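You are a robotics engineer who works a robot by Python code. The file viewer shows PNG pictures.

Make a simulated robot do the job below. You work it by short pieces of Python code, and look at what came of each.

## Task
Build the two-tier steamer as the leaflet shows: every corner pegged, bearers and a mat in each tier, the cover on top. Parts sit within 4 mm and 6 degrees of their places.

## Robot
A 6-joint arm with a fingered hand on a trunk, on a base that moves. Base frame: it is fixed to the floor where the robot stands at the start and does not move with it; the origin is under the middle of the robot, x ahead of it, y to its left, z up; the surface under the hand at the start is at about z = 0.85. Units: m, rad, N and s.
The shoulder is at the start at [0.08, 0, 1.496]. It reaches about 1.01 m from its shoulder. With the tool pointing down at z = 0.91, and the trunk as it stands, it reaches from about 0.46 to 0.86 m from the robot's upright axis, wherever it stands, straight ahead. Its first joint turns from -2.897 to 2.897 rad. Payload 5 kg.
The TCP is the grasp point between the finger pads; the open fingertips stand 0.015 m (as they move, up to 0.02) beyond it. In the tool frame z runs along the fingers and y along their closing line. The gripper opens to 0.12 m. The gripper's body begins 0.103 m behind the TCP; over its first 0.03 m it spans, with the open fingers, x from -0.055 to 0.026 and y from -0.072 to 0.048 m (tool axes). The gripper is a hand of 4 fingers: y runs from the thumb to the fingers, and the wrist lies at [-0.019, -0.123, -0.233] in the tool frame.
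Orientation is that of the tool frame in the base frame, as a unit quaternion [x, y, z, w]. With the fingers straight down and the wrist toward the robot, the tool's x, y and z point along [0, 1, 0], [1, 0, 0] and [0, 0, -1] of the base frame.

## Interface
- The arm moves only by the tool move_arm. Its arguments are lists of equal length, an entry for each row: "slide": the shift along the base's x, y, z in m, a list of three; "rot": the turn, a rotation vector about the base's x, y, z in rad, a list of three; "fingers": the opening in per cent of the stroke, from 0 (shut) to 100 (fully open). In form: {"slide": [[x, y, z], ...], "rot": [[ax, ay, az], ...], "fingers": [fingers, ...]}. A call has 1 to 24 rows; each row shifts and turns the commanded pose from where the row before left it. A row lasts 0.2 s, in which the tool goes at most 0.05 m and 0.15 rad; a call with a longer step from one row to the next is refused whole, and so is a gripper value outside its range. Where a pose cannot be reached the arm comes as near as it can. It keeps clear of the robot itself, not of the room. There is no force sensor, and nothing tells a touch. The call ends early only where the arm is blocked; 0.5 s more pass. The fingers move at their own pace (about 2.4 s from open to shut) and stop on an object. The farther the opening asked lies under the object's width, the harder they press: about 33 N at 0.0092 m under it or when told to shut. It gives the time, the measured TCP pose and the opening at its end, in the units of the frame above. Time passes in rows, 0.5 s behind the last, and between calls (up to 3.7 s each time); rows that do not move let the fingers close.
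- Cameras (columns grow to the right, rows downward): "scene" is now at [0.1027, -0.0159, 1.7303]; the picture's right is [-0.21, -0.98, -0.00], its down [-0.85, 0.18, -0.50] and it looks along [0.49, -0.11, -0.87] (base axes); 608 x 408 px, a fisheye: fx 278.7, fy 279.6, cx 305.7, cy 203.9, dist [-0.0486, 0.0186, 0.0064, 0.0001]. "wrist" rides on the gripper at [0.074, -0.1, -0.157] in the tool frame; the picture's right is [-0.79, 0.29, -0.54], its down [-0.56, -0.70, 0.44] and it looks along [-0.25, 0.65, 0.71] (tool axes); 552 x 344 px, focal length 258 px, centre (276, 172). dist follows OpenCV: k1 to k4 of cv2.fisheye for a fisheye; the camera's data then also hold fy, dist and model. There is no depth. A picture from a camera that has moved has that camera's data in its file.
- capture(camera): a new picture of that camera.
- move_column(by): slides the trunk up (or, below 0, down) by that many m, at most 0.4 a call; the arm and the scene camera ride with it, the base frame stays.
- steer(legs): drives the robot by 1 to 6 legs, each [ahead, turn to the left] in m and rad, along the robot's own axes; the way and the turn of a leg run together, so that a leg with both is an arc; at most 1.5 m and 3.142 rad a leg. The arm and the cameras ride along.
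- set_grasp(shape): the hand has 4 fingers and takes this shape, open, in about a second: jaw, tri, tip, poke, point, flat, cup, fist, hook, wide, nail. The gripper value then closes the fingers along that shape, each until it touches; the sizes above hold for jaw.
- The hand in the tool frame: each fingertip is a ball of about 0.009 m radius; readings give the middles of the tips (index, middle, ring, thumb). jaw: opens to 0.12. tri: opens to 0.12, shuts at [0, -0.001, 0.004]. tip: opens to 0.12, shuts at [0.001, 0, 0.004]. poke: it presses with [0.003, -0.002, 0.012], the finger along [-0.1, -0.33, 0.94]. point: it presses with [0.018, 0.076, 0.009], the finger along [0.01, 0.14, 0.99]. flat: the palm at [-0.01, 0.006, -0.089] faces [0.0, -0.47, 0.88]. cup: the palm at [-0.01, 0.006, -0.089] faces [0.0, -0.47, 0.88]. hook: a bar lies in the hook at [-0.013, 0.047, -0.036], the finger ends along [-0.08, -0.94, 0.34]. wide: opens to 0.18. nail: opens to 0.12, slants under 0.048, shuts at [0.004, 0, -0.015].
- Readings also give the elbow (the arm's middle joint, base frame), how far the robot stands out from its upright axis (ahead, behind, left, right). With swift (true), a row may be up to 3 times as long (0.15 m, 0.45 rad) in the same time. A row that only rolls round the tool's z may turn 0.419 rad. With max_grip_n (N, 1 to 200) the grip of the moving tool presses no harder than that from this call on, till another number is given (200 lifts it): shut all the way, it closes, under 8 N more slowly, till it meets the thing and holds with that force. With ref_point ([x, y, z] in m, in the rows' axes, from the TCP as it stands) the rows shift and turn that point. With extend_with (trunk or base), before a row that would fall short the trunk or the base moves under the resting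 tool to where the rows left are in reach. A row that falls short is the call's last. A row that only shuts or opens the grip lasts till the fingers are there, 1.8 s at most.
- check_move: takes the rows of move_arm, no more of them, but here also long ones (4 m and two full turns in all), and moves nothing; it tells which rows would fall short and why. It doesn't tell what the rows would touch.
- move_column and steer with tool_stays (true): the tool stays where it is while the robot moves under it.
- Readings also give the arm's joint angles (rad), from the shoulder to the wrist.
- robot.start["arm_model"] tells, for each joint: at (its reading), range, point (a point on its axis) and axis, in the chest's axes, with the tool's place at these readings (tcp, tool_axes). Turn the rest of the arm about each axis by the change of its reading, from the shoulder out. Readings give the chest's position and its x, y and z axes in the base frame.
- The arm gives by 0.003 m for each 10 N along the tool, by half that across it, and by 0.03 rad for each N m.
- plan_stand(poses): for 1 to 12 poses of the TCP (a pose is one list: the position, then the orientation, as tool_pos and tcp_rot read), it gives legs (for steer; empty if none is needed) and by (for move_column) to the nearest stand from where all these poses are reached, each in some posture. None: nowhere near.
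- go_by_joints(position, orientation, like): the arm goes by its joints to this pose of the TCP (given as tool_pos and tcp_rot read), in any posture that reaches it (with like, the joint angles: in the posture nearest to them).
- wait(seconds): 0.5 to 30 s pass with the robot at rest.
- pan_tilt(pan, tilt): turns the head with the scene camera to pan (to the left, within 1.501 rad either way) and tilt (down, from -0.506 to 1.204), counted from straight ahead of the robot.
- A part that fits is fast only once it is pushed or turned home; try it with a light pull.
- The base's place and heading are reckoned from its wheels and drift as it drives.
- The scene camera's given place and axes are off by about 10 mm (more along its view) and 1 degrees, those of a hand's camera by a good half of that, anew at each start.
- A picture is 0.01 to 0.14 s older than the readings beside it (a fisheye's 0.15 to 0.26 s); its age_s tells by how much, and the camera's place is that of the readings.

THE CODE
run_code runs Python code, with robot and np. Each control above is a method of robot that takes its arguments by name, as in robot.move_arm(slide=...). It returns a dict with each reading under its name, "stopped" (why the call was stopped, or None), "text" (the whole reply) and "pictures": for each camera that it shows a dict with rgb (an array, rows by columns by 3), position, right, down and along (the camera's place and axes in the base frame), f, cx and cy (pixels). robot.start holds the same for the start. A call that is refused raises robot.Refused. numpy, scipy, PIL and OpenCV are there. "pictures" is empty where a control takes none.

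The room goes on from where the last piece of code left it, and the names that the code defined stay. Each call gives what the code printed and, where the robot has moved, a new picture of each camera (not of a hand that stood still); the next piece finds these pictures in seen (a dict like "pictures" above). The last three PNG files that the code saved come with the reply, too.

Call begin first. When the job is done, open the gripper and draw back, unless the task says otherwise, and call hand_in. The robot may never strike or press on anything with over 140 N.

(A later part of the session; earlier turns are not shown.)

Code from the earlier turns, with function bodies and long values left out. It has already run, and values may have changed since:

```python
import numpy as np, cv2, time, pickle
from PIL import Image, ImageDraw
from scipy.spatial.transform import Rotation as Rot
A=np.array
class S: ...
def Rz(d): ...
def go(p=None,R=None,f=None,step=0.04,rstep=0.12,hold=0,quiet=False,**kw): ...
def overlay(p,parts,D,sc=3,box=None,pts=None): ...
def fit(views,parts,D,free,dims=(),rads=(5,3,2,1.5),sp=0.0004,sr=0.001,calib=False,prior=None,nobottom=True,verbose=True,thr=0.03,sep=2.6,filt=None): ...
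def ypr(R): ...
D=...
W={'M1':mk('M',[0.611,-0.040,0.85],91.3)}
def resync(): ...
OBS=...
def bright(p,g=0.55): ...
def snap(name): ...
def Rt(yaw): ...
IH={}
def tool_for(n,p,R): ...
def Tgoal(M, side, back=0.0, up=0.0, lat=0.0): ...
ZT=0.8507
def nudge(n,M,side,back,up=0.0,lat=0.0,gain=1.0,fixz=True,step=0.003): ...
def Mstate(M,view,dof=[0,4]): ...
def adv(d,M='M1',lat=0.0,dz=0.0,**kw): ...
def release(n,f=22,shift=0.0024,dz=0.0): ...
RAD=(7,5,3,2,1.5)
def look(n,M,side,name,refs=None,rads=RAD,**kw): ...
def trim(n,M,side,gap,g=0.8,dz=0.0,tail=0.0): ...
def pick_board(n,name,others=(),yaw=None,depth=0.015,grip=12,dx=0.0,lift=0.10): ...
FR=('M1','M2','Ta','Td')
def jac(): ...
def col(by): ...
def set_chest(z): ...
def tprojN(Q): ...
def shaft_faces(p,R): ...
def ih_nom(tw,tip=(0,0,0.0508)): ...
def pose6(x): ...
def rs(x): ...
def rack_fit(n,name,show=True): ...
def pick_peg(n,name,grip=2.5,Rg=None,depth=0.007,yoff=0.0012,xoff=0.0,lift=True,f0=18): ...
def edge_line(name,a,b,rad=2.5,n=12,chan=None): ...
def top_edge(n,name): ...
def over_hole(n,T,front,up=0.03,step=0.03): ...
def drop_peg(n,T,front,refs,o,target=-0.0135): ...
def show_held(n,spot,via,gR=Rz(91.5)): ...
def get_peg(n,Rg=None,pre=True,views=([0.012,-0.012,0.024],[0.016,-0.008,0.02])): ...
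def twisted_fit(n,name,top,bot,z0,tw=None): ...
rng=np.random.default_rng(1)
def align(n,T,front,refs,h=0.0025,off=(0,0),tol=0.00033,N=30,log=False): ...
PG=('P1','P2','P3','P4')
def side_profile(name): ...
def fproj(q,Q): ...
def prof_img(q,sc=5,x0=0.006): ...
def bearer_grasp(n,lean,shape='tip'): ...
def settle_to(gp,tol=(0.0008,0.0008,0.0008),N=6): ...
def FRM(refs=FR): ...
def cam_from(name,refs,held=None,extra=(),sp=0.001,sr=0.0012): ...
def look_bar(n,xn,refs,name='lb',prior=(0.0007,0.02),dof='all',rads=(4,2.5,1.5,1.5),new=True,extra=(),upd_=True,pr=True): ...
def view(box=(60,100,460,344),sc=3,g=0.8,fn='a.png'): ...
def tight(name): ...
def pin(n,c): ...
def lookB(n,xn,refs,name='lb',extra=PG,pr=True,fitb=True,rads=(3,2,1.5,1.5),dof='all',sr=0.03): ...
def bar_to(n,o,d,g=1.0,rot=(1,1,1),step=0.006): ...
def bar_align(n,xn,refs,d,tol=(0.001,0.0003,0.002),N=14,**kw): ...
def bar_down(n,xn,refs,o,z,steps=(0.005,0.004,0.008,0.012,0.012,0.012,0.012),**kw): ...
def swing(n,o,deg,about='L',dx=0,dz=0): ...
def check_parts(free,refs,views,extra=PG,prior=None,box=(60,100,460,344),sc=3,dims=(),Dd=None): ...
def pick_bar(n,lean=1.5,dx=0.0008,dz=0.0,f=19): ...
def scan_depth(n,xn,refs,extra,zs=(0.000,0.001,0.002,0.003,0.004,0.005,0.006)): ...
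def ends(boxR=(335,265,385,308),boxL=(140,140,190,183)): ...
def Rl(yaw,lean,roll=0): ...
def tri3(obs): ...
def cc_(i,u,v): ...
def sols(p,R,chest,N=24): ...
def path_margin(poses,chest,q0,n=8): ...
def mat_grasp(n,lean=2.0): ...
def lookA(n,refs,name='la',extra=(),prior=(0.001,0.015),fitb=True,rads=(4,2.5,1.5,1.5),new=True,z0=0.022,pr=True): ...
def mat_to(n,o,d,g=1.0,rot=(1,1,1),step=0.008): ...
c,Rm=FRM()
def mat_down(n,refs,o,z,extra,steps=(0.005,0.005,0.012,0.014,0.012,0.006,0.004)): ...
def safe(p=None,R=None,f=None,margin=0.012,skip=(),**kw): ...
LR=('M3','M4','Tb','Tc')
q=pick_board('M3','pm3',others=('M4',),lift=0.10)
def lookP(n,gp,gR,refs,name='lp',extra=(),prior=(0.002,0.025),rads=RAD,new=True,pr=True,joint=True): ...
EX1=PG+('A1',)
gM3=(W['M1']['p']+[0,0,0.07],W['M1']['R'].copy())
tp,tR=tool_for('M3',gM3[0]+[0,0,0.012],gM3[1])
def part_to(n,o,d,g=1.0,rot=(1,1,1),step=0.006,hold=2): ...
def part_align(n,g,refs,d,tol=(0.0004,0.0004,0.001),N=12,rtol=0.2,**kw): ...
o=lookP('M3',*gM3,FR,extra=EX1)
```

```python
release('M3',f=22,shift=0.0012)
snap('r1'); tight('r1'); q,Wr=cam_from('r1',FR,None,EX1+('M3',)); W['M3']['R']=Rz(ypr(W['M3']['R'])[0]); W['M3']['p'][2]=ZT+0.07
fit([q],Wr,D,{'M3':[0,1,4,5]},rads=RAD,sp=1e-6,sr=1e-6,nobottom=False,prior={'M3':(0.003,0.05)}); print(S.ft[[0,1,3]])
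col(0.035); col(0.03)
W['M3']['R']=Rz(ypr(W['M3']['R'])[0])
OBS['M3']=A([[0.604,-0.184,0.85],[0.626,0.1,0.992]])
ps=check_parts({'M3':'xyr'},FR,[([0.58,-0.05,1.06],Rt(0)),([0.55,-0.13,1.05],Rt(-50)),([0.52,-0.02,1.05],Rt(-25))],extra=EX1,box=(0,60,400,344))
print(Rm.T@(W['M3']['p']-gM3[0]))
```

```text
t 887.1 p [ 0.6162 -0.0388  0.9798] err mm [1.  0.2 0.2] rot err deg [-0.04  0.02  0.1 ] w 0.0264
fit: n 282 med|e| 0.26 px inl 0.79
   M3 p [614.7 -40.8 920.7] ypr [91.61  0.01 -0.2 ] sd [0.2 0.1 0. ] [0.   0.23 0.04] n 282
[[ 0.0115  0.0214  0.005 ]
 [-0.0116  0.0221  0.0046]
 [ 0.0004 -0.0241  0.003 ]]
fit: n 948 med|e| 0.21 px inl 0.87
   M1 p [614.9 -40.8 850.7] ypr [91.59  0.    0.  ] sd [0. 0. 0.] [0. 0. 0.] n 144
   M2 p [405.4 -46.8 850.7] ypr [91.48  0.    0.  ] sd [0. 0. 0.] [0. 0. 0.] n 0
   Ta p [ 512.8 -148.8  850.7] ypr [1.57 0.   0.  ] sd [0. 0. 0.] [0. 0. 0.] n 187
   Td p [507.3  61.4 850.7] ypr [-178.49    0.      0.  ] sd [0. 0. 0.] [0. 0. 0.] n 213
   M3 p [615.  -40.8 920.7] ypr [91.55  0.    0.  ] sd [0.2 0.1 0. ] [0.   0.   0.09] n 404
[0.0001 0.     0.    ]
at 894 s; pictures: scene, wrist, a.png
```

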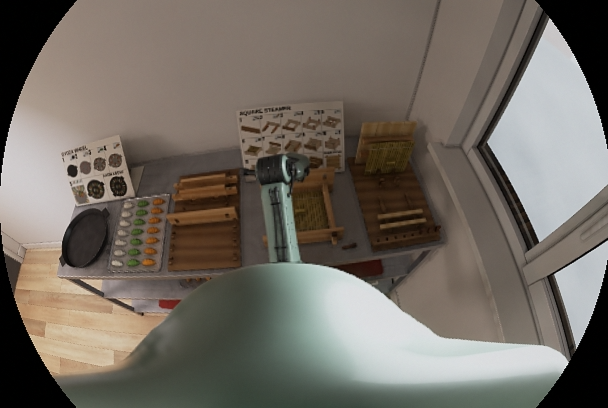

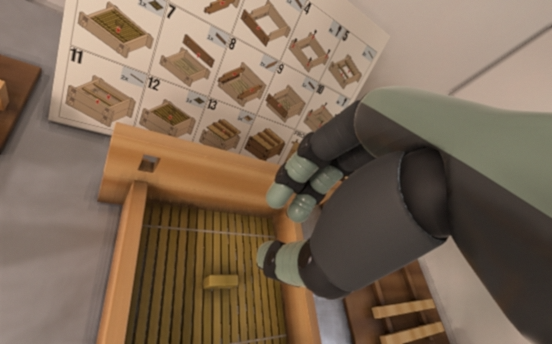

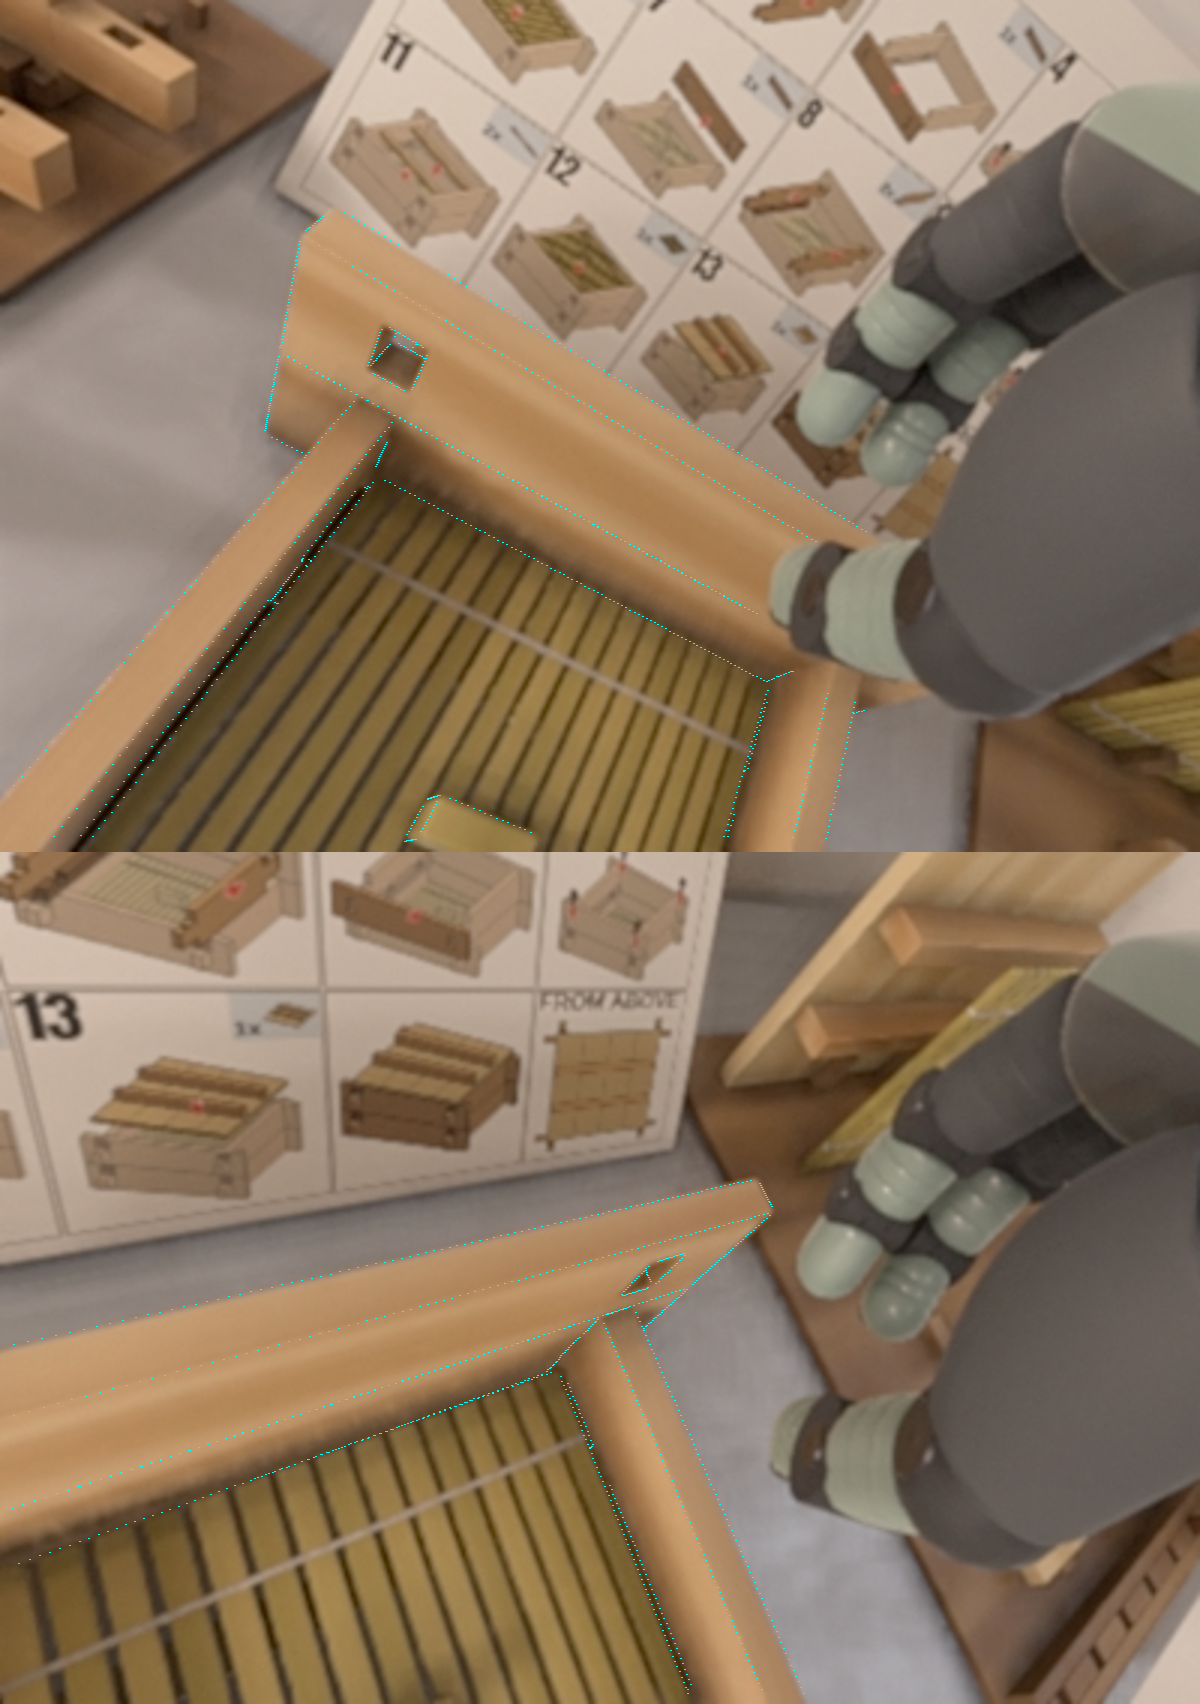

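```python
safe(A([0.55,0.2,1.07]),Rt(0),hold=1,quiet=True); set_chest(1.39); go(hold=2); col(-0.004); go(hold=2); resync()
q=pick_board('Tb','ptb',others=('Tc',),lift=0.11)
Image.fromarray(overlay(bright(q,0.8),{k:W[k] for k in ('M4','Tb','Tc')},D,2,(0,0,552,344))).save('a.png')
```

```text
chest [-0.1206, 0.0002, 1.393] elbow [0.1839, 0.0873, 1.0582]
t 898.5 p [0.5481 0.2013 1.0683] err mm [-1.9  1.3 -1.7] rot err deg [-0.16  0.25 -0.  ] w 0.0264
t 899.2 p [0.548  0.2013 1.0682] err mm [0.1 0.3 0.4] rot err deg [0.   0.01 0.02] w 0.0264
t 900.6 p [0.5472 0.2008 1.0636] err mm [-0.7 -0.2 -0.2] rot err deg [0.   0.01 0.02] w 0.0264
fit: n 608 med|e| 0.20 px inl 0.79
   Tb p [628.  338.2 861. ] ypr [91.45  0.    0.  ] sd [0.3 0.3 0. ] [0.   0.   0.07] n 405
   Tc p [682.6 339.5 861. ] ypr [91.52  0.    0.  ] sd [0.4 0.3 0. ] [0.   0.   0.15] n 203
t 904.6 p [0.6289 0.3378 0.9197] err mm [ 0.9 -0.9 -0.3] rot err deg [-0.05 -0.24  0.34] w 0.0261
t 906.5 p [0.6291 0.3379 0.9194] err mm [ 1.1 -0.8 -0.6] rot err deg [0.11 0.08 0.5 ] w 0.0106
[ 0.0104  0.0129  0.0034 -0.0122  0.0126  0.004  -0.0003 -0.0155  0.0027]
fit: n 432 med|e| 0.21 px inl 0.72
   Tb p [628.9 338.  862. ] ypr [91.5  -0.22  0.27] sd [0.1 0.1 0.1] [0.1  0.2  0.06] n 432
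   in hand [-0.4 -3.2 56.9] [89.53 -0.14  3.35]
t 909.4 p [0.6296 0.3397 1.03  ] err mm [ 1.6  1.  -0. ] rot err deg [ 0.12 -0.08  0.26] w 0.0106
fit: n 448 med|e| 0.22 px inl 0.90
   Tb p [629.3 340.4 973.1] ypr [91.69 -0.86  0.4 ] sd [0.1 0.1 0.1] [0.1  0.18 0.06] n 448
   in hand [ 0.2 -3.2 56.9] [89.8  -0.8   3.44]
at 909 s; pictures: scene, wrist, a.png
```

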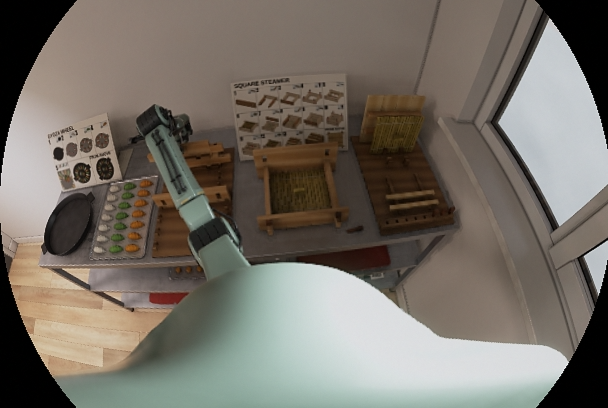

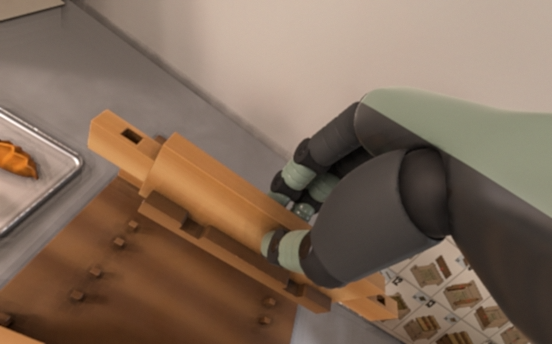

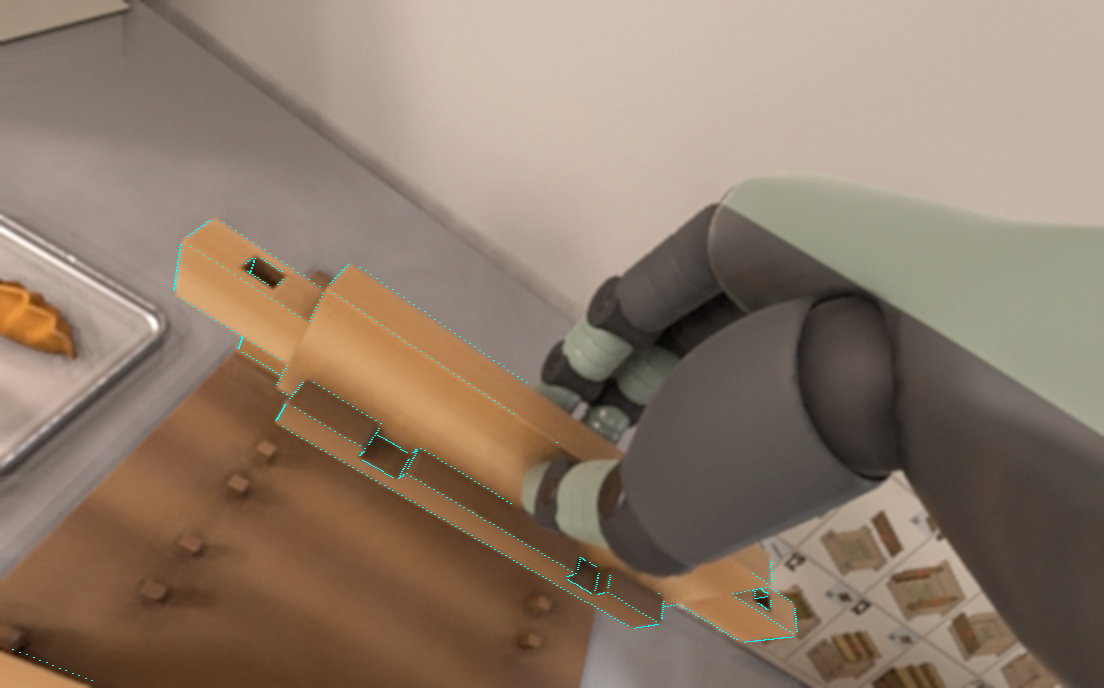

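```python
col(0.045)
safe(A([0.50,0.12,1.075]),step=0.03,quiet=True,hold=1)
set_chest(1.53); go(hold=2,quiet=True)
safe(A([0.45,-0.10,1.06]),Rt(-45),step=0.03,rstep=0.09,quiet=True)
set_chest(1.555); go(hold=2,quiet=True); col(-0.003); go(hold=2,quiet=True); resync()
gp,gR=Tgoal('M3',-1,0.056,0.012); tp,tR=tool_for('Tb',gp,gR)
safe(tp+[0,0,0.04],tR,step=0.02,rstep=0.09,hold=1,quiet=True,margin=0.006)
safe(tp,tR,step=0.01,hold=2,margin=0.004)
REFS=('Ta','M1','M2')
o=look('Tb','M3',-1,'i0')
Image.fromarray(overlay(bright(fit.ps[0],0.8),{k:W[k] for k in FR+EX1+('M3','Tb')},D,3,(0,30,460,344))).save('a.png'); print(S.r['joint angles'])
```

```text
chest [-0.1196, -0.0002, 1.529] elbow [0.0735, 0.0282, 1.1366]
t 915.2 p [0.5022 0.1229 1.0749] err mm [ 2.2  2.9 -0.1] rot err deg [ 0.12 -0.08  0.26] w 0.0081
chest [-0.1191, -0.0005, 1.5527] elbow [0.0271, -0.0021, 1.151]
t 919.9 p [ 0.4515 -0.1013  1.059 ] err mm [ 1.5 -1.3 -1. ] rot err deg [-0.3  -0.13 -0.19] w 0.0081
t 925.2 p [ 0.456  -0.1489  0.9912] err mm [-1.5  1.   1.5] rot err deg [0.47 0.06 0.22] w 0.0081
   i0 med 0.16 dcam [-0.2 -0.5 -1.6] tool-cmd [-1.1 -0.  -0.8] in hand [-0.1 -3.6 57.9] [89.71 -0.32  4.55]
   tip gap 15.2 lat 0.08 dz 8.79 | tail lat -0.45 dz 11.66 | roll -1.45
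[0.033, 0.248, 0.0, 1.581, -0.712, -1.738, 1.342]
at 925 s; pictures: scene, wrist, a.png
```

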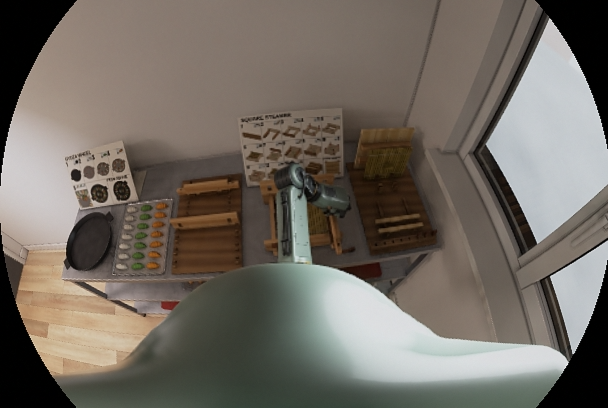

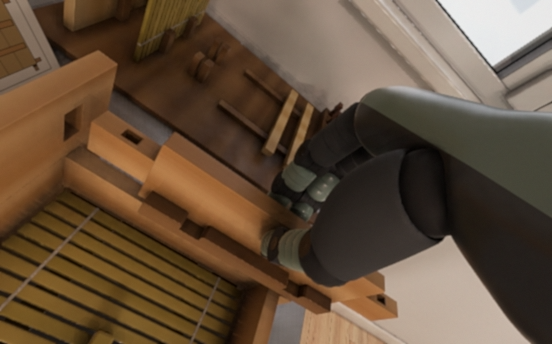

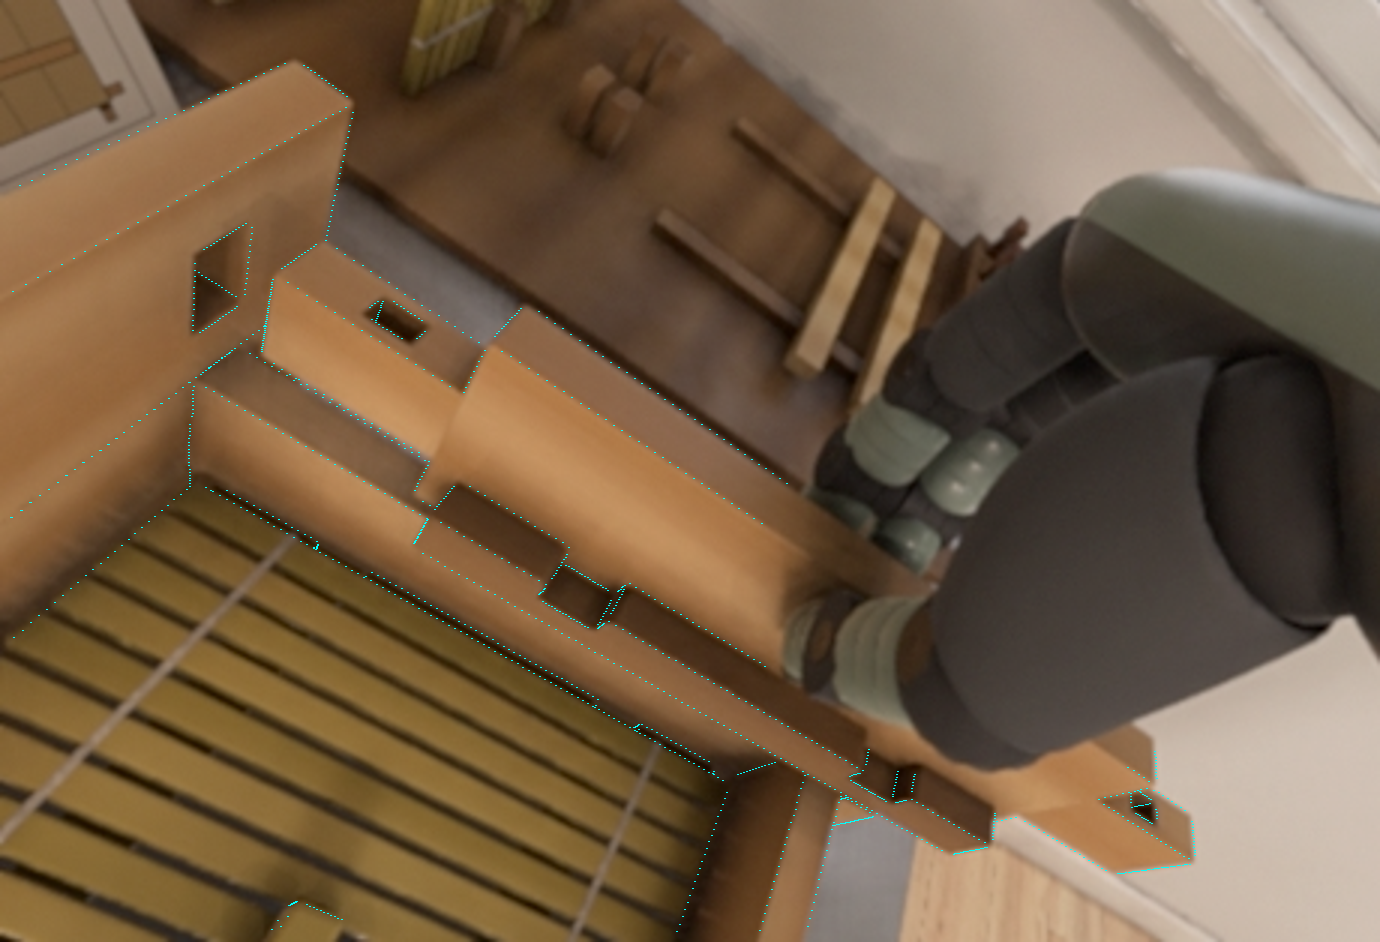

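```python
nudge('Tb','M3',-1,0.050,up=0.004); o=look('Tb','M3',-1,'i1')
nudge('Tb','M3',-1,0.047,up=0.0025,gain=0.8); o=look('Tb','M3',-1,'i2')
nudge('Tb','M3',-1,0.047,up=0.0025,gain=0.6); o=look('Tb','M3',-1,'i2')
col(-((o['dz']+o['tdz'])/2+0.0003)); o=look('Tb','M3',-1,'i3')
for k in range(6):
    if abs(o['lat'])<0.0002 and abs(o['tlat'])<0.0008 and o['gap']<0.0035: break
    trim('Tb','M3',-1,0.0025,g=0.6); o=look('Tb','M3',-1,'i4')
def showT(n,box=(30,90,190,210)): Image.fromarray(overlay(bright(fit.ps[0],0.8),{k:W[k] for k in FR+EX1+('M3',n)},D,7,box)).save('a.png')
showT('Tb')
```

```text
i1 med 0.18 dcam [ 0.3  0.3 -0.6] tool-cmd [-0.5 -0.  -1.7] in hand [-0.1 -3.7 58. ] [89.65 -0.28  4.64]
   tip gap 7.3 lat -1.22 dz 3.01 | tail lat 1.08 dz 2.83 | roll -0.05
   i2 med 0.15 dcam [ 0.7 -0.  -0.7] tool-cmd [-1.3 -0.  -1.7] in hand [-0.1 -3.7 57.9] [89.71 -0.3   4.63]
   tip gap 6.3 lat 0.21 dz 2.60 | tail lat -0.15 dz 2.76 | roll -0.04
   i2 med 0.15 dcam [-0.2 -0.1 -1.2] tool-cmd [-0.3  0.8 -1. ] in hand [-0.1 -3.7 57.9] [89.74 -0.36  4.63]
   tip gap 4.5 lat 1.06 dz 3.44 | tail lat 0.68 dz 3.18 | roll -0.03
   i3 med 0.15 dcam [ 0.4  0.4 -1. ] tool-cmd [-0.7  0.8 -0.5] in hand [-0.1 -3.7 57.9] [89.72 -0.32  4.67]
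   tip gap 4.9 lat 0.99 dz 0.33 | tail lat 0.72 dz 0.00 | roll -0.08
   i4 med 0.18 dcam [-0.5 -0.3 -1.7] tool-cmd [-0.9  0.  -1.2] in hand [-0.2 -4.3 57.8] [89.81 -0.29  5.29]
   tip gap 3.8 lat 0.15 dz -0.61 | tail lat -0.45 dz -0.18 | roll -0.74
   i4 med 0.18 dcam [-0.4 -0.3 -1.3] tool-cmd [-1.1  0.9 -1. ] in hand [-0.3 -3.9 57.8] [89.87 -0.22  4.93]
   tip gap 3.2 lat 1.00 dz -0.29 | tail lat 0.14 dz -0.05 | roll -0.26
   i4 med 0.17 dcam [-0.2 -0.2 -1.4] tool-cmd [-1.2  1.3 -1. ] in hand [-0.3 -3.9 57.8] [89.87 -0.24  4.85]
   tip gap 2.9 lat 1.15 dz -0.25 | tail lat 0.19 dz -0.09 | roll -0.18
   i4 med 0.17 dcam [-0.1 -0.2 -1.3] tool-cmd [-1.6  1.8 -0.9] in hand [-0.2 -3.8 57.8] [89.9  -0.2   4.47]
   tip gap 2.8 lat 1.31 dz -0.40 | tail lat 0.45 dz 0.17 | roll 0.14
   i4 med 0.17 dcam [-0.2 -0.3 -1.2] tool-cmd [-0.9  1.4 -1.2] in hand [-0.1 -4.2 57.7] [90.41 -0.35  4.87]
   tip gap 2.0 lat 0.95 dz -0.59 | tail lat -0.58 dz -0.10 | roll -0.38
   i4 med 0.17 dcam [ 0.2  0.3 -0.7] tool-cmd [-0.8  0.6 -1.3] in hand [-0.1 -4.5 57.7] [90.44 -0.4   5.24]
   tip gap 2.2 lat 0.11 dz -0.62 | tail lat -1.28 dz -0.36 | roll -0.75
at 931 s; pictures: scene, wrist, a.png
```

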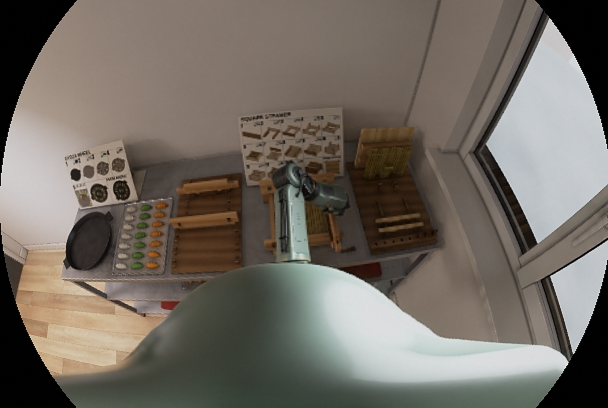

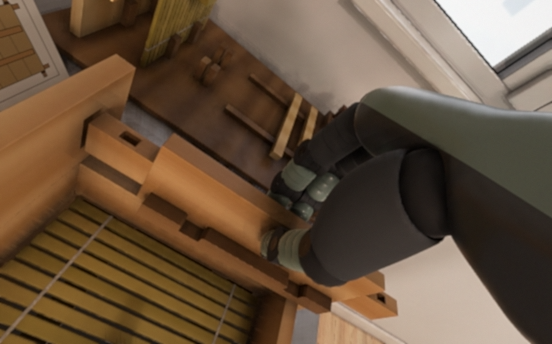

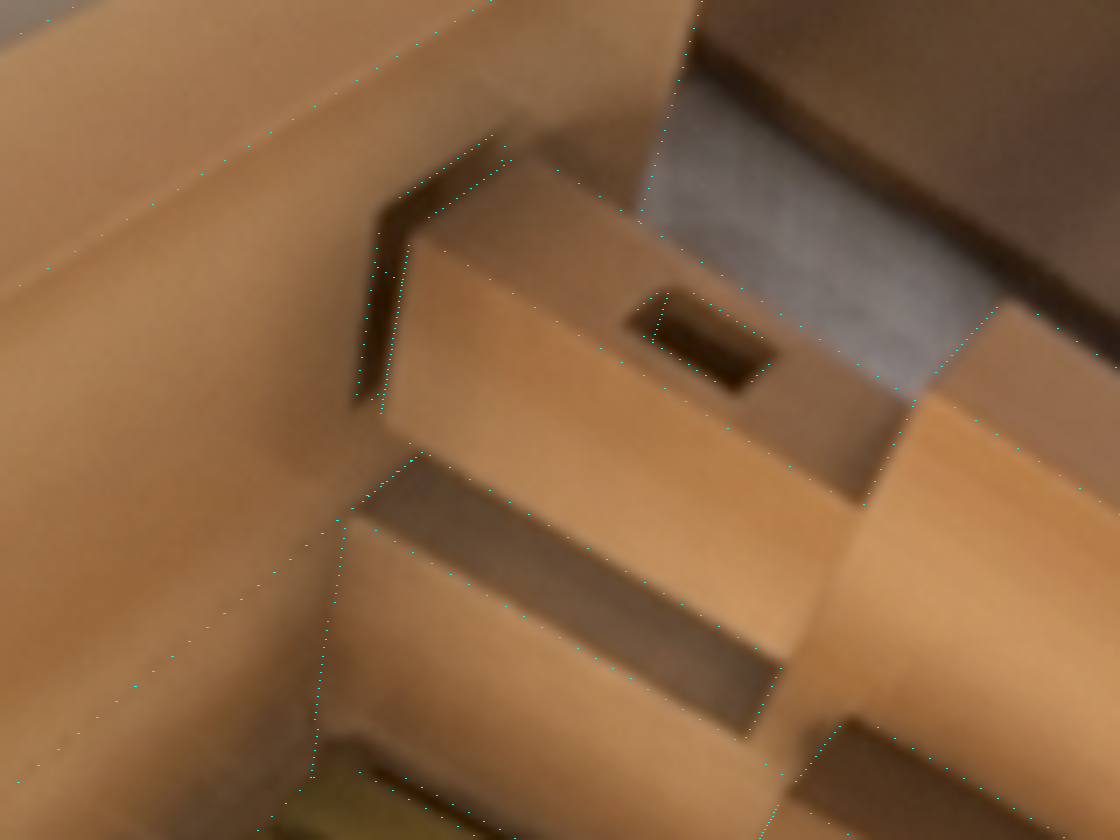

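```python
def trim2(n,M,side,gap,g=0.6,N=10,tol=0.00022,name='i4',tail=0.0):
    global o
    for k in range(N):
        le=o['lat']-0.5*min(o['dz'],0)
        if abs(le)<tol and abs(o['tlat']-0.5*min(o['tdz'],0)-tail)<0.0009 and abs(o['gap']-gap)<0.0012 and abs(o['roll'])<0.6: return True
        m=W[M]; Rm=Rz(ypr(m['R'])[0]); tip=m['p']+Rm@A([side*0.105+o['lat'],0.007+o['gap'],0.035]); ang=np.degrees((o['tlat']-tail-o['lat'])/0.28)
        dR=Rot.from_rotvec(Rm@A([0,-np.radians(o['roll'])*0.4,0])).as_matrix()@Rz(g*ang)
        go(S.cp+tip+dR@(S.tp-tip)-S.tp+Rm@A([-g*le,g*(gap-o['gap']),0]),dR@S.cR,step=0.002,rstep=0.008,hold=1,quiet=True); o=look(n,M,side,name)
    return False
col(0.0006); o=look('Tb','M3',-1,'i4')
print(trim2('Tb','M3',-1,0.002)); showT('Tb')
```

```text
i4 med 0.17 dcam [ 0.2  0.3 -0.7] tool-cmd [-0.8  0.6 -1.4] in hand [ 0.  -3.5 57.9] [90.24 -0.47  4.03]
   tip gap 2.2 lat -0.77 dz 0.06 | tail lat -1.21 dz -0.12 | roll 0.47
   i4 med 0.16 dcam [ 0.2  0.3 -0.7] tool-cmd [-0.8  0.  -1.3] in hand [ 0.  -3.4 57.9] [90.22 -0.45  3.95]
   tip gap 2.1 lat -0.91 dz 0.09 | tail lat -1.19 dz -0.02 | roll 0.61
   i4 med 0.16 dcam [ 0.4 -0.8 -1.7] tool-cmd [-1.6  0.8 -0.6] in hand [ 0.6 -3.2 58. ] [90.25 -0.93  3.82]
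   tip gap 2.5 lat 0.80 dz 2.25 | tail lat -0.01 dz -0.83 | roll 0.24
   i4 med 0.16 dcam [ 0.3 -0.9 -1.7] tool-cmd [-1.9  1.1 -0.7] in hand [ 0.5 -3.2 58. ] [90.27 -0.85  3.8 ]
   tip gap 2.5 lat 0.81 dz 1.90 | tail lat -0.00 dz -0.75 | roll 0.24
   i4 med 0.18 dcam [ 0.1  0.6 -1. ] tool-cmd [-2.3  0.6 -1.2] in hand [ 0.2 -3.3 57.9] [90.19 -0.56  3.9 ]
   tip gap 2.7 lat -0.45 dz 0.62 | tail lat -0.22 dz -0.39 | roll 0.23
   i4 med 0.18 dcam [ 0.5  0.6 -2.1] tool-cmd [-1.4  1.1 -1.4] in hand [-0.1 -3.2 58. ] [90.33 -0.21  3.86]
   tip gap 1.5 lat 0.48 dz -0.61 | tail lat -0.07 dz 0.24 | roll 0.26
   i4 med 0.15 dcam [-0.1  0.5 -1.4] tool-cmd [-1.   0.4 -1.1] in hand [ 0.3 -3.2 57.9] [90.24 -0.68  3.72]
   tip gap 1.3 lat -1.56 dz 0.96 | tail lat 0.41 dz -0.51 | roll -0.17
   i4 med 0.16 dcam [ 0.6 -0.3 -1.4] tool-cmd [-1.3  0.7 -1.4] in hand [ 0.  -3.3 57.9] [90.33 -0.48  3.81]
   tip gap 2.2 lat 0.38 dz 0.21 | tail lat -0.46 dz -0.21 | roll 0.25
   i4 med 0.17 dcam [ 0.   0.6 -2.3] tool-cmd [-1.6  0.8 -1.1] in hand [ 0.2 -3.2 58. ] [90.27 -0.57  3.83]
   tip gap 2.1 lat 0.36 dz 0.66 | tail lat -0.52 dz -0.38 | roll 0.25
   i4 med 0.16 dcam [-0.1  0.5 -1.2] tool-cmd [-1.3  0.9 -1.3] in hand [ 0.1 -3.2 57.9] [90.33 -0.52  3.72]
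   tip gap 1.9 lat -0.37 dz 0.55 | tail lat 1.06 dz -0.63 | roll -0.19
   i4 med 0.16 dcam [ 0.6 -0.3 -1.5] tool-cmd [-1.3  0.  -0.7] in hand [ 0.5 -3.1 57.9] [90.31 -0.86  3.65]
   tip gap 1.8 lat -1.52 dz 1.84 | tail lat -0.04 dz -0.77 | roll -0.05
False
at 937 s; pictures: scene, wrist, a.png
```

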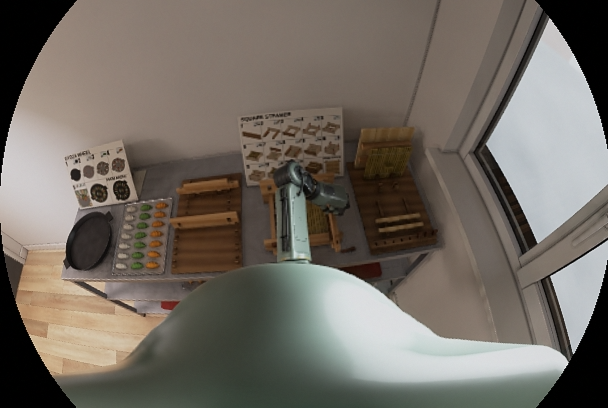

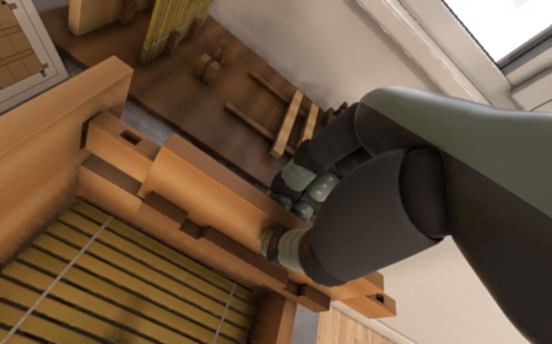

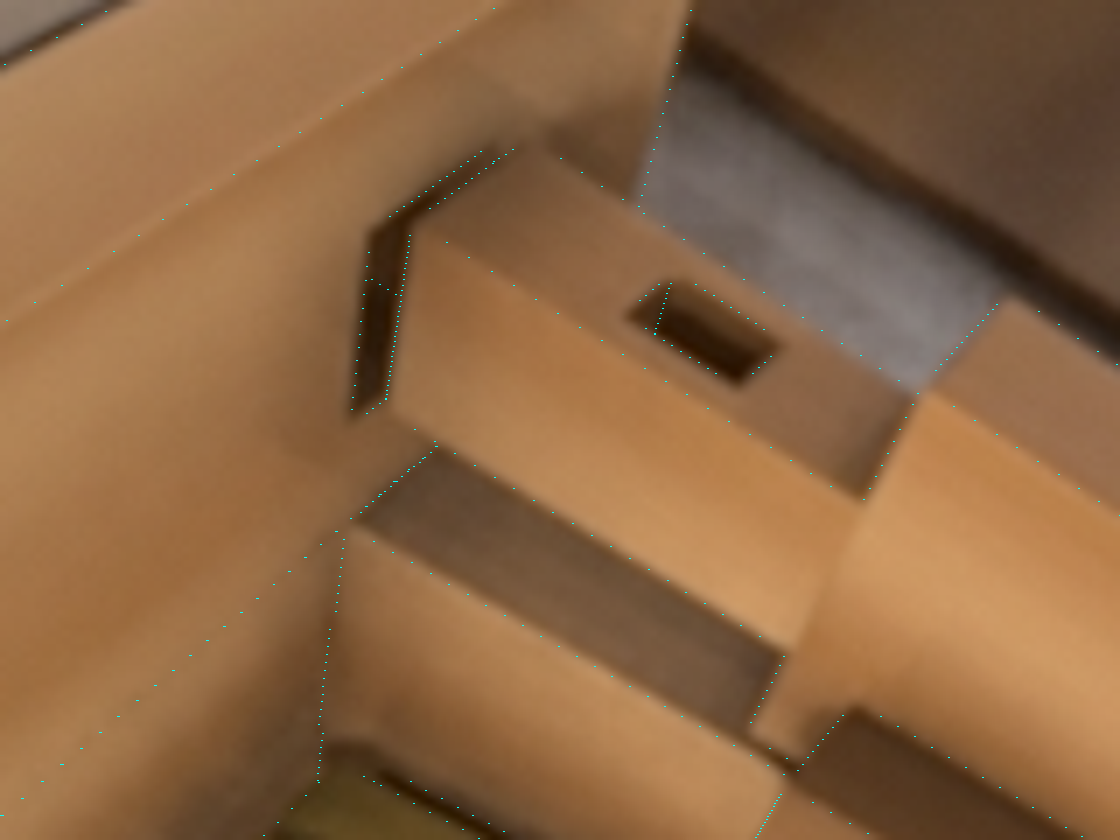

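```python
def pitchT(M,deg):  # + puts the tip (toward the back board) down
    Rm=Rz(ypr(W[M]['R'])[0]-90); go(S.cp,Rot.from_rotvec(Rm@A([0,np.radians(deg),0])).as_matrix()@S.cR,rstep=0.005,hold=1,quiet=True)
def trim3(n,M,side,gap,N=12,tol=0.00022,name='i4',g=0.6):
    global o
    for k in range(N):
        le=o['lat']-0.5*min(o['dz'],0)
        if abs(le)<tol and o['dz']<0.0002 and abs(o['gap']-gap)<0.001: return True
        adv(0.5*(o['gap']-gap) if abs(o['gap']-gap)>0.0007 else 0,M,lat=-np.clip(g*le,-0.0007,0.0007),dz=-0.0003 if o['dz']>0.0003 else 0.0002 if max(o['dz'],o['tdz'])<-0.0003 else 0); o=look(n,M,side,name)
    return False
pitchT('M3',0.55); o=look('Tb','M3',-1,'i4')
col(-0.0004); o=look('Tb','M3',-1,'i4')
print(trim3('Tb','M3',-1,0.0018)); showT('Tb')
```

```text
i4 med 0.17 dcam [ 0.2 -0.3 -0.7] tool-cmd [-1.1 -0.1 -1.3] in hand [ 0.2 -3.2 58. ] [90.27 -0.53  3.77]
   tip gap 1.7 lat -0.70 dz 0.39 | tail lat -1.16 dz -0.42 | roll -0.24
   i4 med 0.17 dcam [ 0.1 -0.3 -0.8] tool-cmd [-1.1 -0.1 -0.9] in hand [ 0.1 -3.2 58. ] [90.31 -0.54  3.73]
   tip gap 1.7 lat -0.55 dz 0.43 | tail lat -1.31 dz -0.53 | roll -0.16
   i4 med 0.17 dcam [ 0.1 -0.3 -0.7] tool-cmd [-1.8  0.9 -0.9] in hand [ 0.4 -3.5 57.9] [88.57 -0.23  4.38]
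   tip gap 2.1 lat -3.68 dz -0.15 | tail lat 4.49 dz -0.30 | roll -0.81
   i4 med 0.18 dcam [ 0.1  0.3 -1.2] tool-cmd [-1.9  0.4 -0.8] in hand [ 0.8 -3.7 57.8] [88.55 -0.72  4.61]
   tip gap 2.3 lat -3.44 dz -0.16 | tail lat 4.77 dz -0.19 | roll -1.09
   i4 med 0.18 dcam [ 0.2 -0.3 -1.1] tool-cmd [-1.7  0.3 -1. ] in hand [ 0.8 -3.3 57.8] [88.45 -0.7   4.23]
   tip gap 2.2 lat -3.11 dz -0.23 | tail lat 5.35 dz -0.37 | roll -0.71
   i4 med 0.16 dcam [ 0.5 -0.5 -0.9] tool-cmd [-1.3  0.3 -0.9] in hand [ 0.3 -2.8 58. ] [88.54 -0.54  3.46]
   tip gap 2.0 lat -2.34 dz -0.71 | tail lat 5.82 dz 0.16 | roll 0.13
   i4 med 0.17 dcam [-0.4 -0.1 -1.8] tool-cmd [-0.5  0.6 -0.8] in hand [ 0.3 -3.  58. ] [88.81 -0.58  3.55]
   tip gap 1.3 lat -0.62 dz -0.60 | tail lat 6.32 dz 0.09 | roll -0.11
   i4 med 0.16 dcam [-0.2  0.2 -1.8] tool-cmd [-0.2  0.7 -0.9] in hand [ 0.3 -3.1 57.9] [88.85 -0.59  3.71]
   tip gap 1.0 lat -0.19 dz -0.58 | tail lat 6.53 dz -0.02 | roll -0.28
True
at 941 s; pictures: scene, wrist, a.png
```

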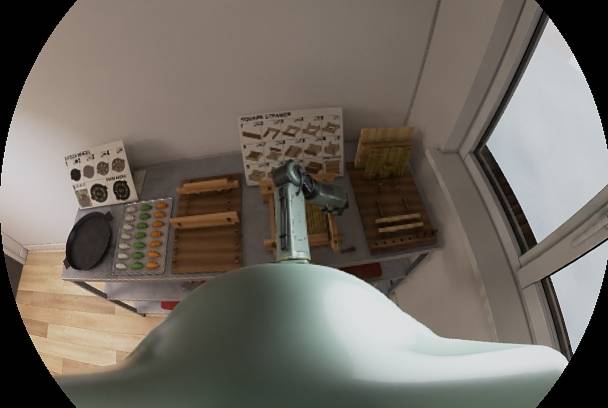

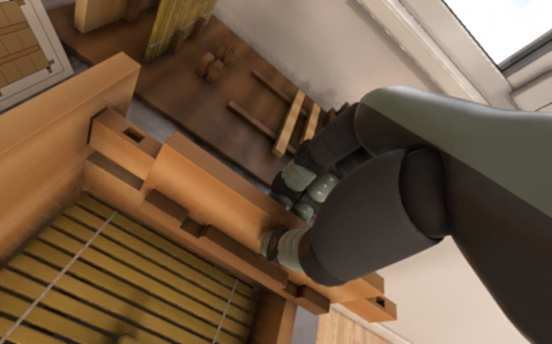

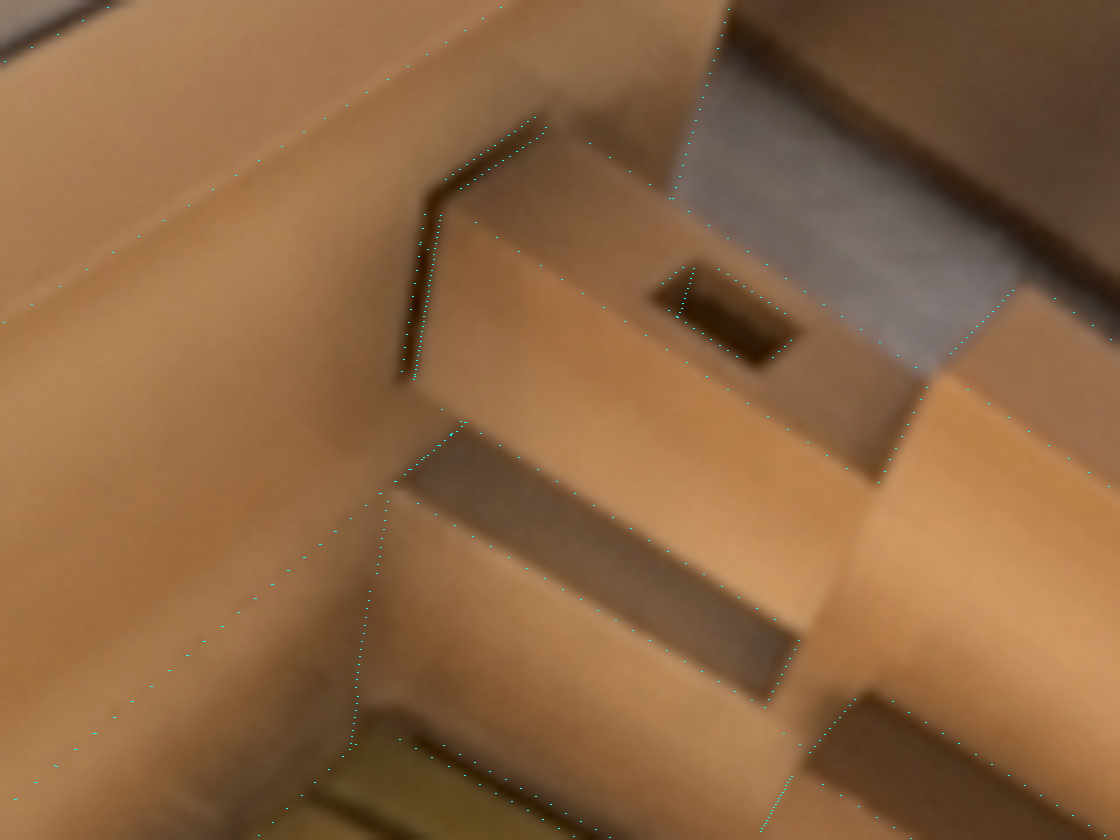

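```python
adv(-0.003,'M3',dz=0.0003); o=look('Tb','M3',-1,'i4')
for k in range(3):
    if abs(o['tlat']-o['lat'])<0.0009: break
    trim('Tb','M3',-1,0.0035,g=0.85); o=look('Tb','M3',-1,'i4')
print(trim3('Tb','M3',-1,0.0018)); showT('Tb'); print(S.ft[[0,1,3]].ravel())
```

```text
i4 med 0.17 dcam [ 0.6  0.2 -0.8] tool-cmd [-1.4  0.9 -0.9] in hand [ 0.2 -3.  58.1] [88.92 -0.51  3.58]
   tip gap 5.2 lat 0.28 dz -0.84 | tail lat 6.51 dz 0.48 | roll -0.09
   i4 med 0.17 dcam [-0.4 -0.6 -0.5] tool-cmd [-1.6  1.4 -0.8] in hand [ 0.2 -3.  58. ] [89.03 -0.56  3.6 ]
   tip gap 4.0 lat 0.72 dz -0.57 | tail lat 1.33 dz 0.58 | roll -0.12
   i4 med 0.16 dcam [-0.2 -0.4 -0.8] tool-cmd [-0.8  0.6 -1. ] in hand [ 0.  -3.2 57.9] [89.39 -0.6   3.91]
   tip gap 2.3 lat 0.44 dz -0.44 | tail lat -1.29 dz 0.40 | roll -0.41
   i4 med 0.16 dcam [ 0.5 -0.2 -1.1] tool-cmd [-1.1  0.3 -1.1] in hand [ 0.  -3.2 57.9] [89.44 -0.65  3.96]
   tip gap 2.6 lat -0.17 dz -0.63 | tail lat -2.01 dz 0.34 | roll -0.50
True
[ 0.0101  0.0135  0.0056 -0.0125  0.0128  0.0048 -0.0003 -0.0151  0.0027]
at 944 s; pictures: scene, wrist, a.png
```

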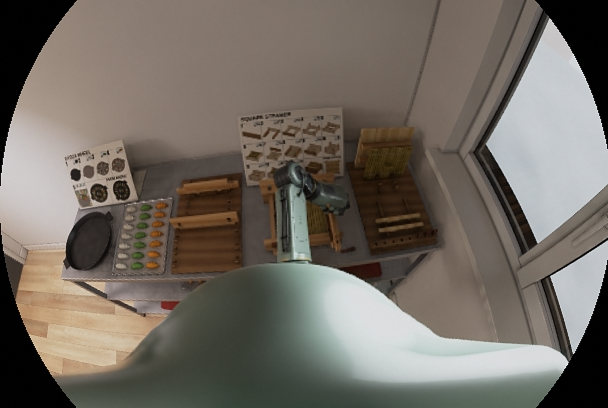

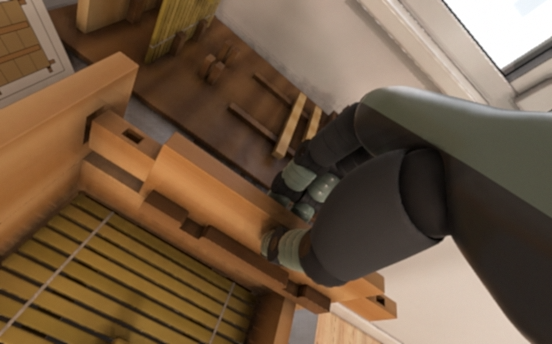

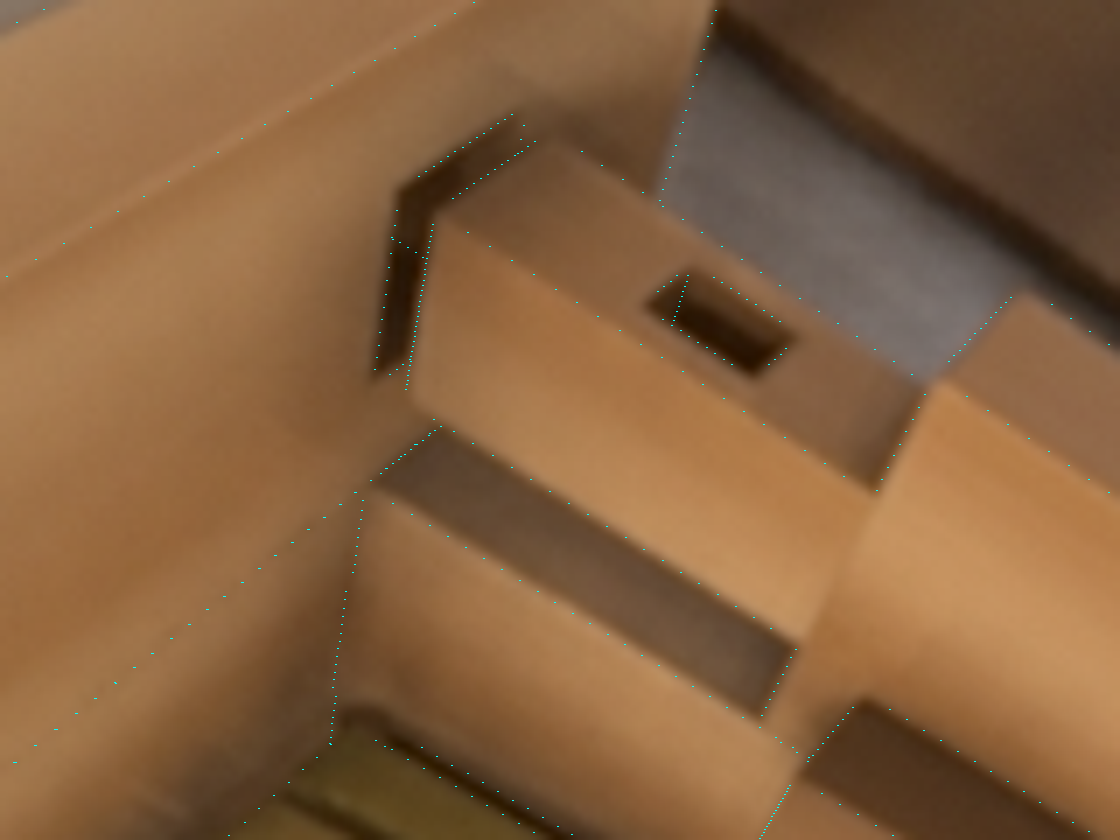

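```python
def enter(n,M,side,N=10,depth=0.003,tol=0.00033):
    global o
    for k in range(N):
        if o['gap']<-depth: return True
        le=o['lat']-0.5*min(o['dz'],0)
        ok=abs(le)<tol and o['dz']<0.0003
        d=(0.0016 if o['gap']<0.0018 else min(o['gap']-0.0007,0.002)) if (ok or o['gap']<-0.0008) else (0 if o['gap']>0.0008 else o['gap']-0.0012)
        adv(d,M,lat=-np.clip(0.5*le,-0.0006,0.0006) if abs(le)>0.00015 else 0,dz=-0.0003 if o['dz']>0.0003 else 0); o=look(n,M,side,'en'); q=fit.ps[0]; m2=Mstate(M,q); m=W[M]
        if abs(ypr(m2['R'])[2])>0.7 or np.linalg.norm(m2['p']-m['p'])>0.0008 or abs(ypr(m2['R'])[0]-ypr(m['R'])[0])>0.35: print('back board moved'); return False
    return o['gap']<-depth
print(enter('Tb','M3',-1)); showT('Tb')
```

```text
en med 0.17 dcam [ 0.6  0.1 -1. ] tool-cmd [-2.2  0.2 -1.4] in hand [ 0.1 -3.4 57.8] [89.48 -0.77  4.22]
   tip gap 1.8 lat -0.06 dz -0.44 | tail lat -2.15 dz -0.42 | roll -0.72
    M3 now [-0.2  0.1  0. ] [ 0.25  0.01 -0.34]
   en med 0.18 dcam [ 0.3 -0.7 -0.9] tool-cmd [-1.9  0.2 -0.8] in hand [-0.  -3.2 57.7] [89.52 -0.63  3.84]
   tip gap 0.5 lat -0.16 dz -0.23 | tail lat -2.27 dz 0.81 | roll -0.37
    M3 now [-0.1  0.2  0. ] [ 0.15  0.01 -0.22]
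   en med 0.17 dcam [ 0.1  0.3 -0.8] tool-cmd [-2.4 -0.2 -1.4] in hand [ 0.1 -3.2 58. ] [89.44 -0.67  4.07]
   tip gap -0.7 lat -0.77 dz -0.84 | tail lat -2.60 dz -0.18 | roll -0.62
    M3 now [0.2 0.1 0. ] [ 0.11  0.01 -0.42]
   en med 0.17 dcam [ 0.6 -0.8 -1.6] tool-cmd [-2.  -0.2 -1.7] in hand [-0.2 -3.6 57.6] [90.26 -0.75  4.21]
   tip gap 1.2 lat 1.59 dz -0.71 | tail lat -4.07 dz -0.34 | roll -0.73
    M3 now [0.2 0.2 0. ] [ 0.16  0.02 -0.56]
   en med 0.17 dcam [ 0.6 -0.5 -1.2] tool-cmd [-1.4  0.4 -1. ] in hand [-0.5 -3.6 57.8] [90.41 -0.44  4.31]
   tip gap 0.6 lat 1.96 dz -1.10 | tail lat -4.65 dz 1.00 | roll -0.85
    M3 now [-0.5  0.   0. ] [ 0.34  0.   -0.13]
   en med 0.17 dcam [-0.1 -0.6 -1.7] tool-cmd [-1.8 -0.  -0.5] in hand [-0.5 -3.7 57.7] [90.45 -0.47  4.28]
   tip gap 1.6 lat 1.11 dz -0.25 | tail lat -5.58 dz 1.52 | roll -0.80
    M3 now [-0.1  0.1  0. ] [ 0.22  0.01 -0.33]
   en med 0.17 dcam [-0.2 -0.7 -1.7] tool-cmd [-1.8  0.7 -0.6] in hand [-0.5 -3.7 57.7] [90.44 -0.46  4.26]
   tip gap 1.6 lat 1.20 dz -0.49 | tail lat -5.50 dz 1.45 | roll -0.77
    M3 now [0.1 0.  0. ] [ 0.21  0.02 -0.54]
   en med 0.16 dcam [ 0.6 -0.4 -1.1] tool-cmd [-1.8  0.1 -1.2] in hand [-0.4 -3.7 57.6] [90.52 -0.68  4.24]
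   tip gap 1.6 lat 0.16 dz -0.49 | tail lat -6.80 dz 0.46 | roll -0.77
    M3 now [-0. -0.  0.] [ 0.2   0.01 -0.4 ]
   en med 0.17 dcam [ 0.5 -0.5 -1. ] tool-cmd [-1.8  0.3 -1.2] in hand [-0.4 -3.7 57.6] [90.5  -0.65  4.22]
   tip gap 1.6 lat 0.17 dz -0.47 | tail lat -6.69 dz 0.55 | roll -0.73
    M3 now [ 0.1 -0.   0. ] [ 0.19  0.02 -0.53]
   en med 0.16 dcam [ 0.6 -0.5 -1.1] tool-cmd [-1.8  0.5 -1.2] in hand [-0.4 -3.7 57.6] [90.51 -0.68  4.24]
   tip gap 1.7 lat 0.17 dz -0.49 | tail lat -6.77 dz 0.44 | roll -0.75
    M3 now [ 0. -0.  0.] [ 0.18  0.01 -0.44]
False
at 949 s; pictures: scene, wrist, a.png
```

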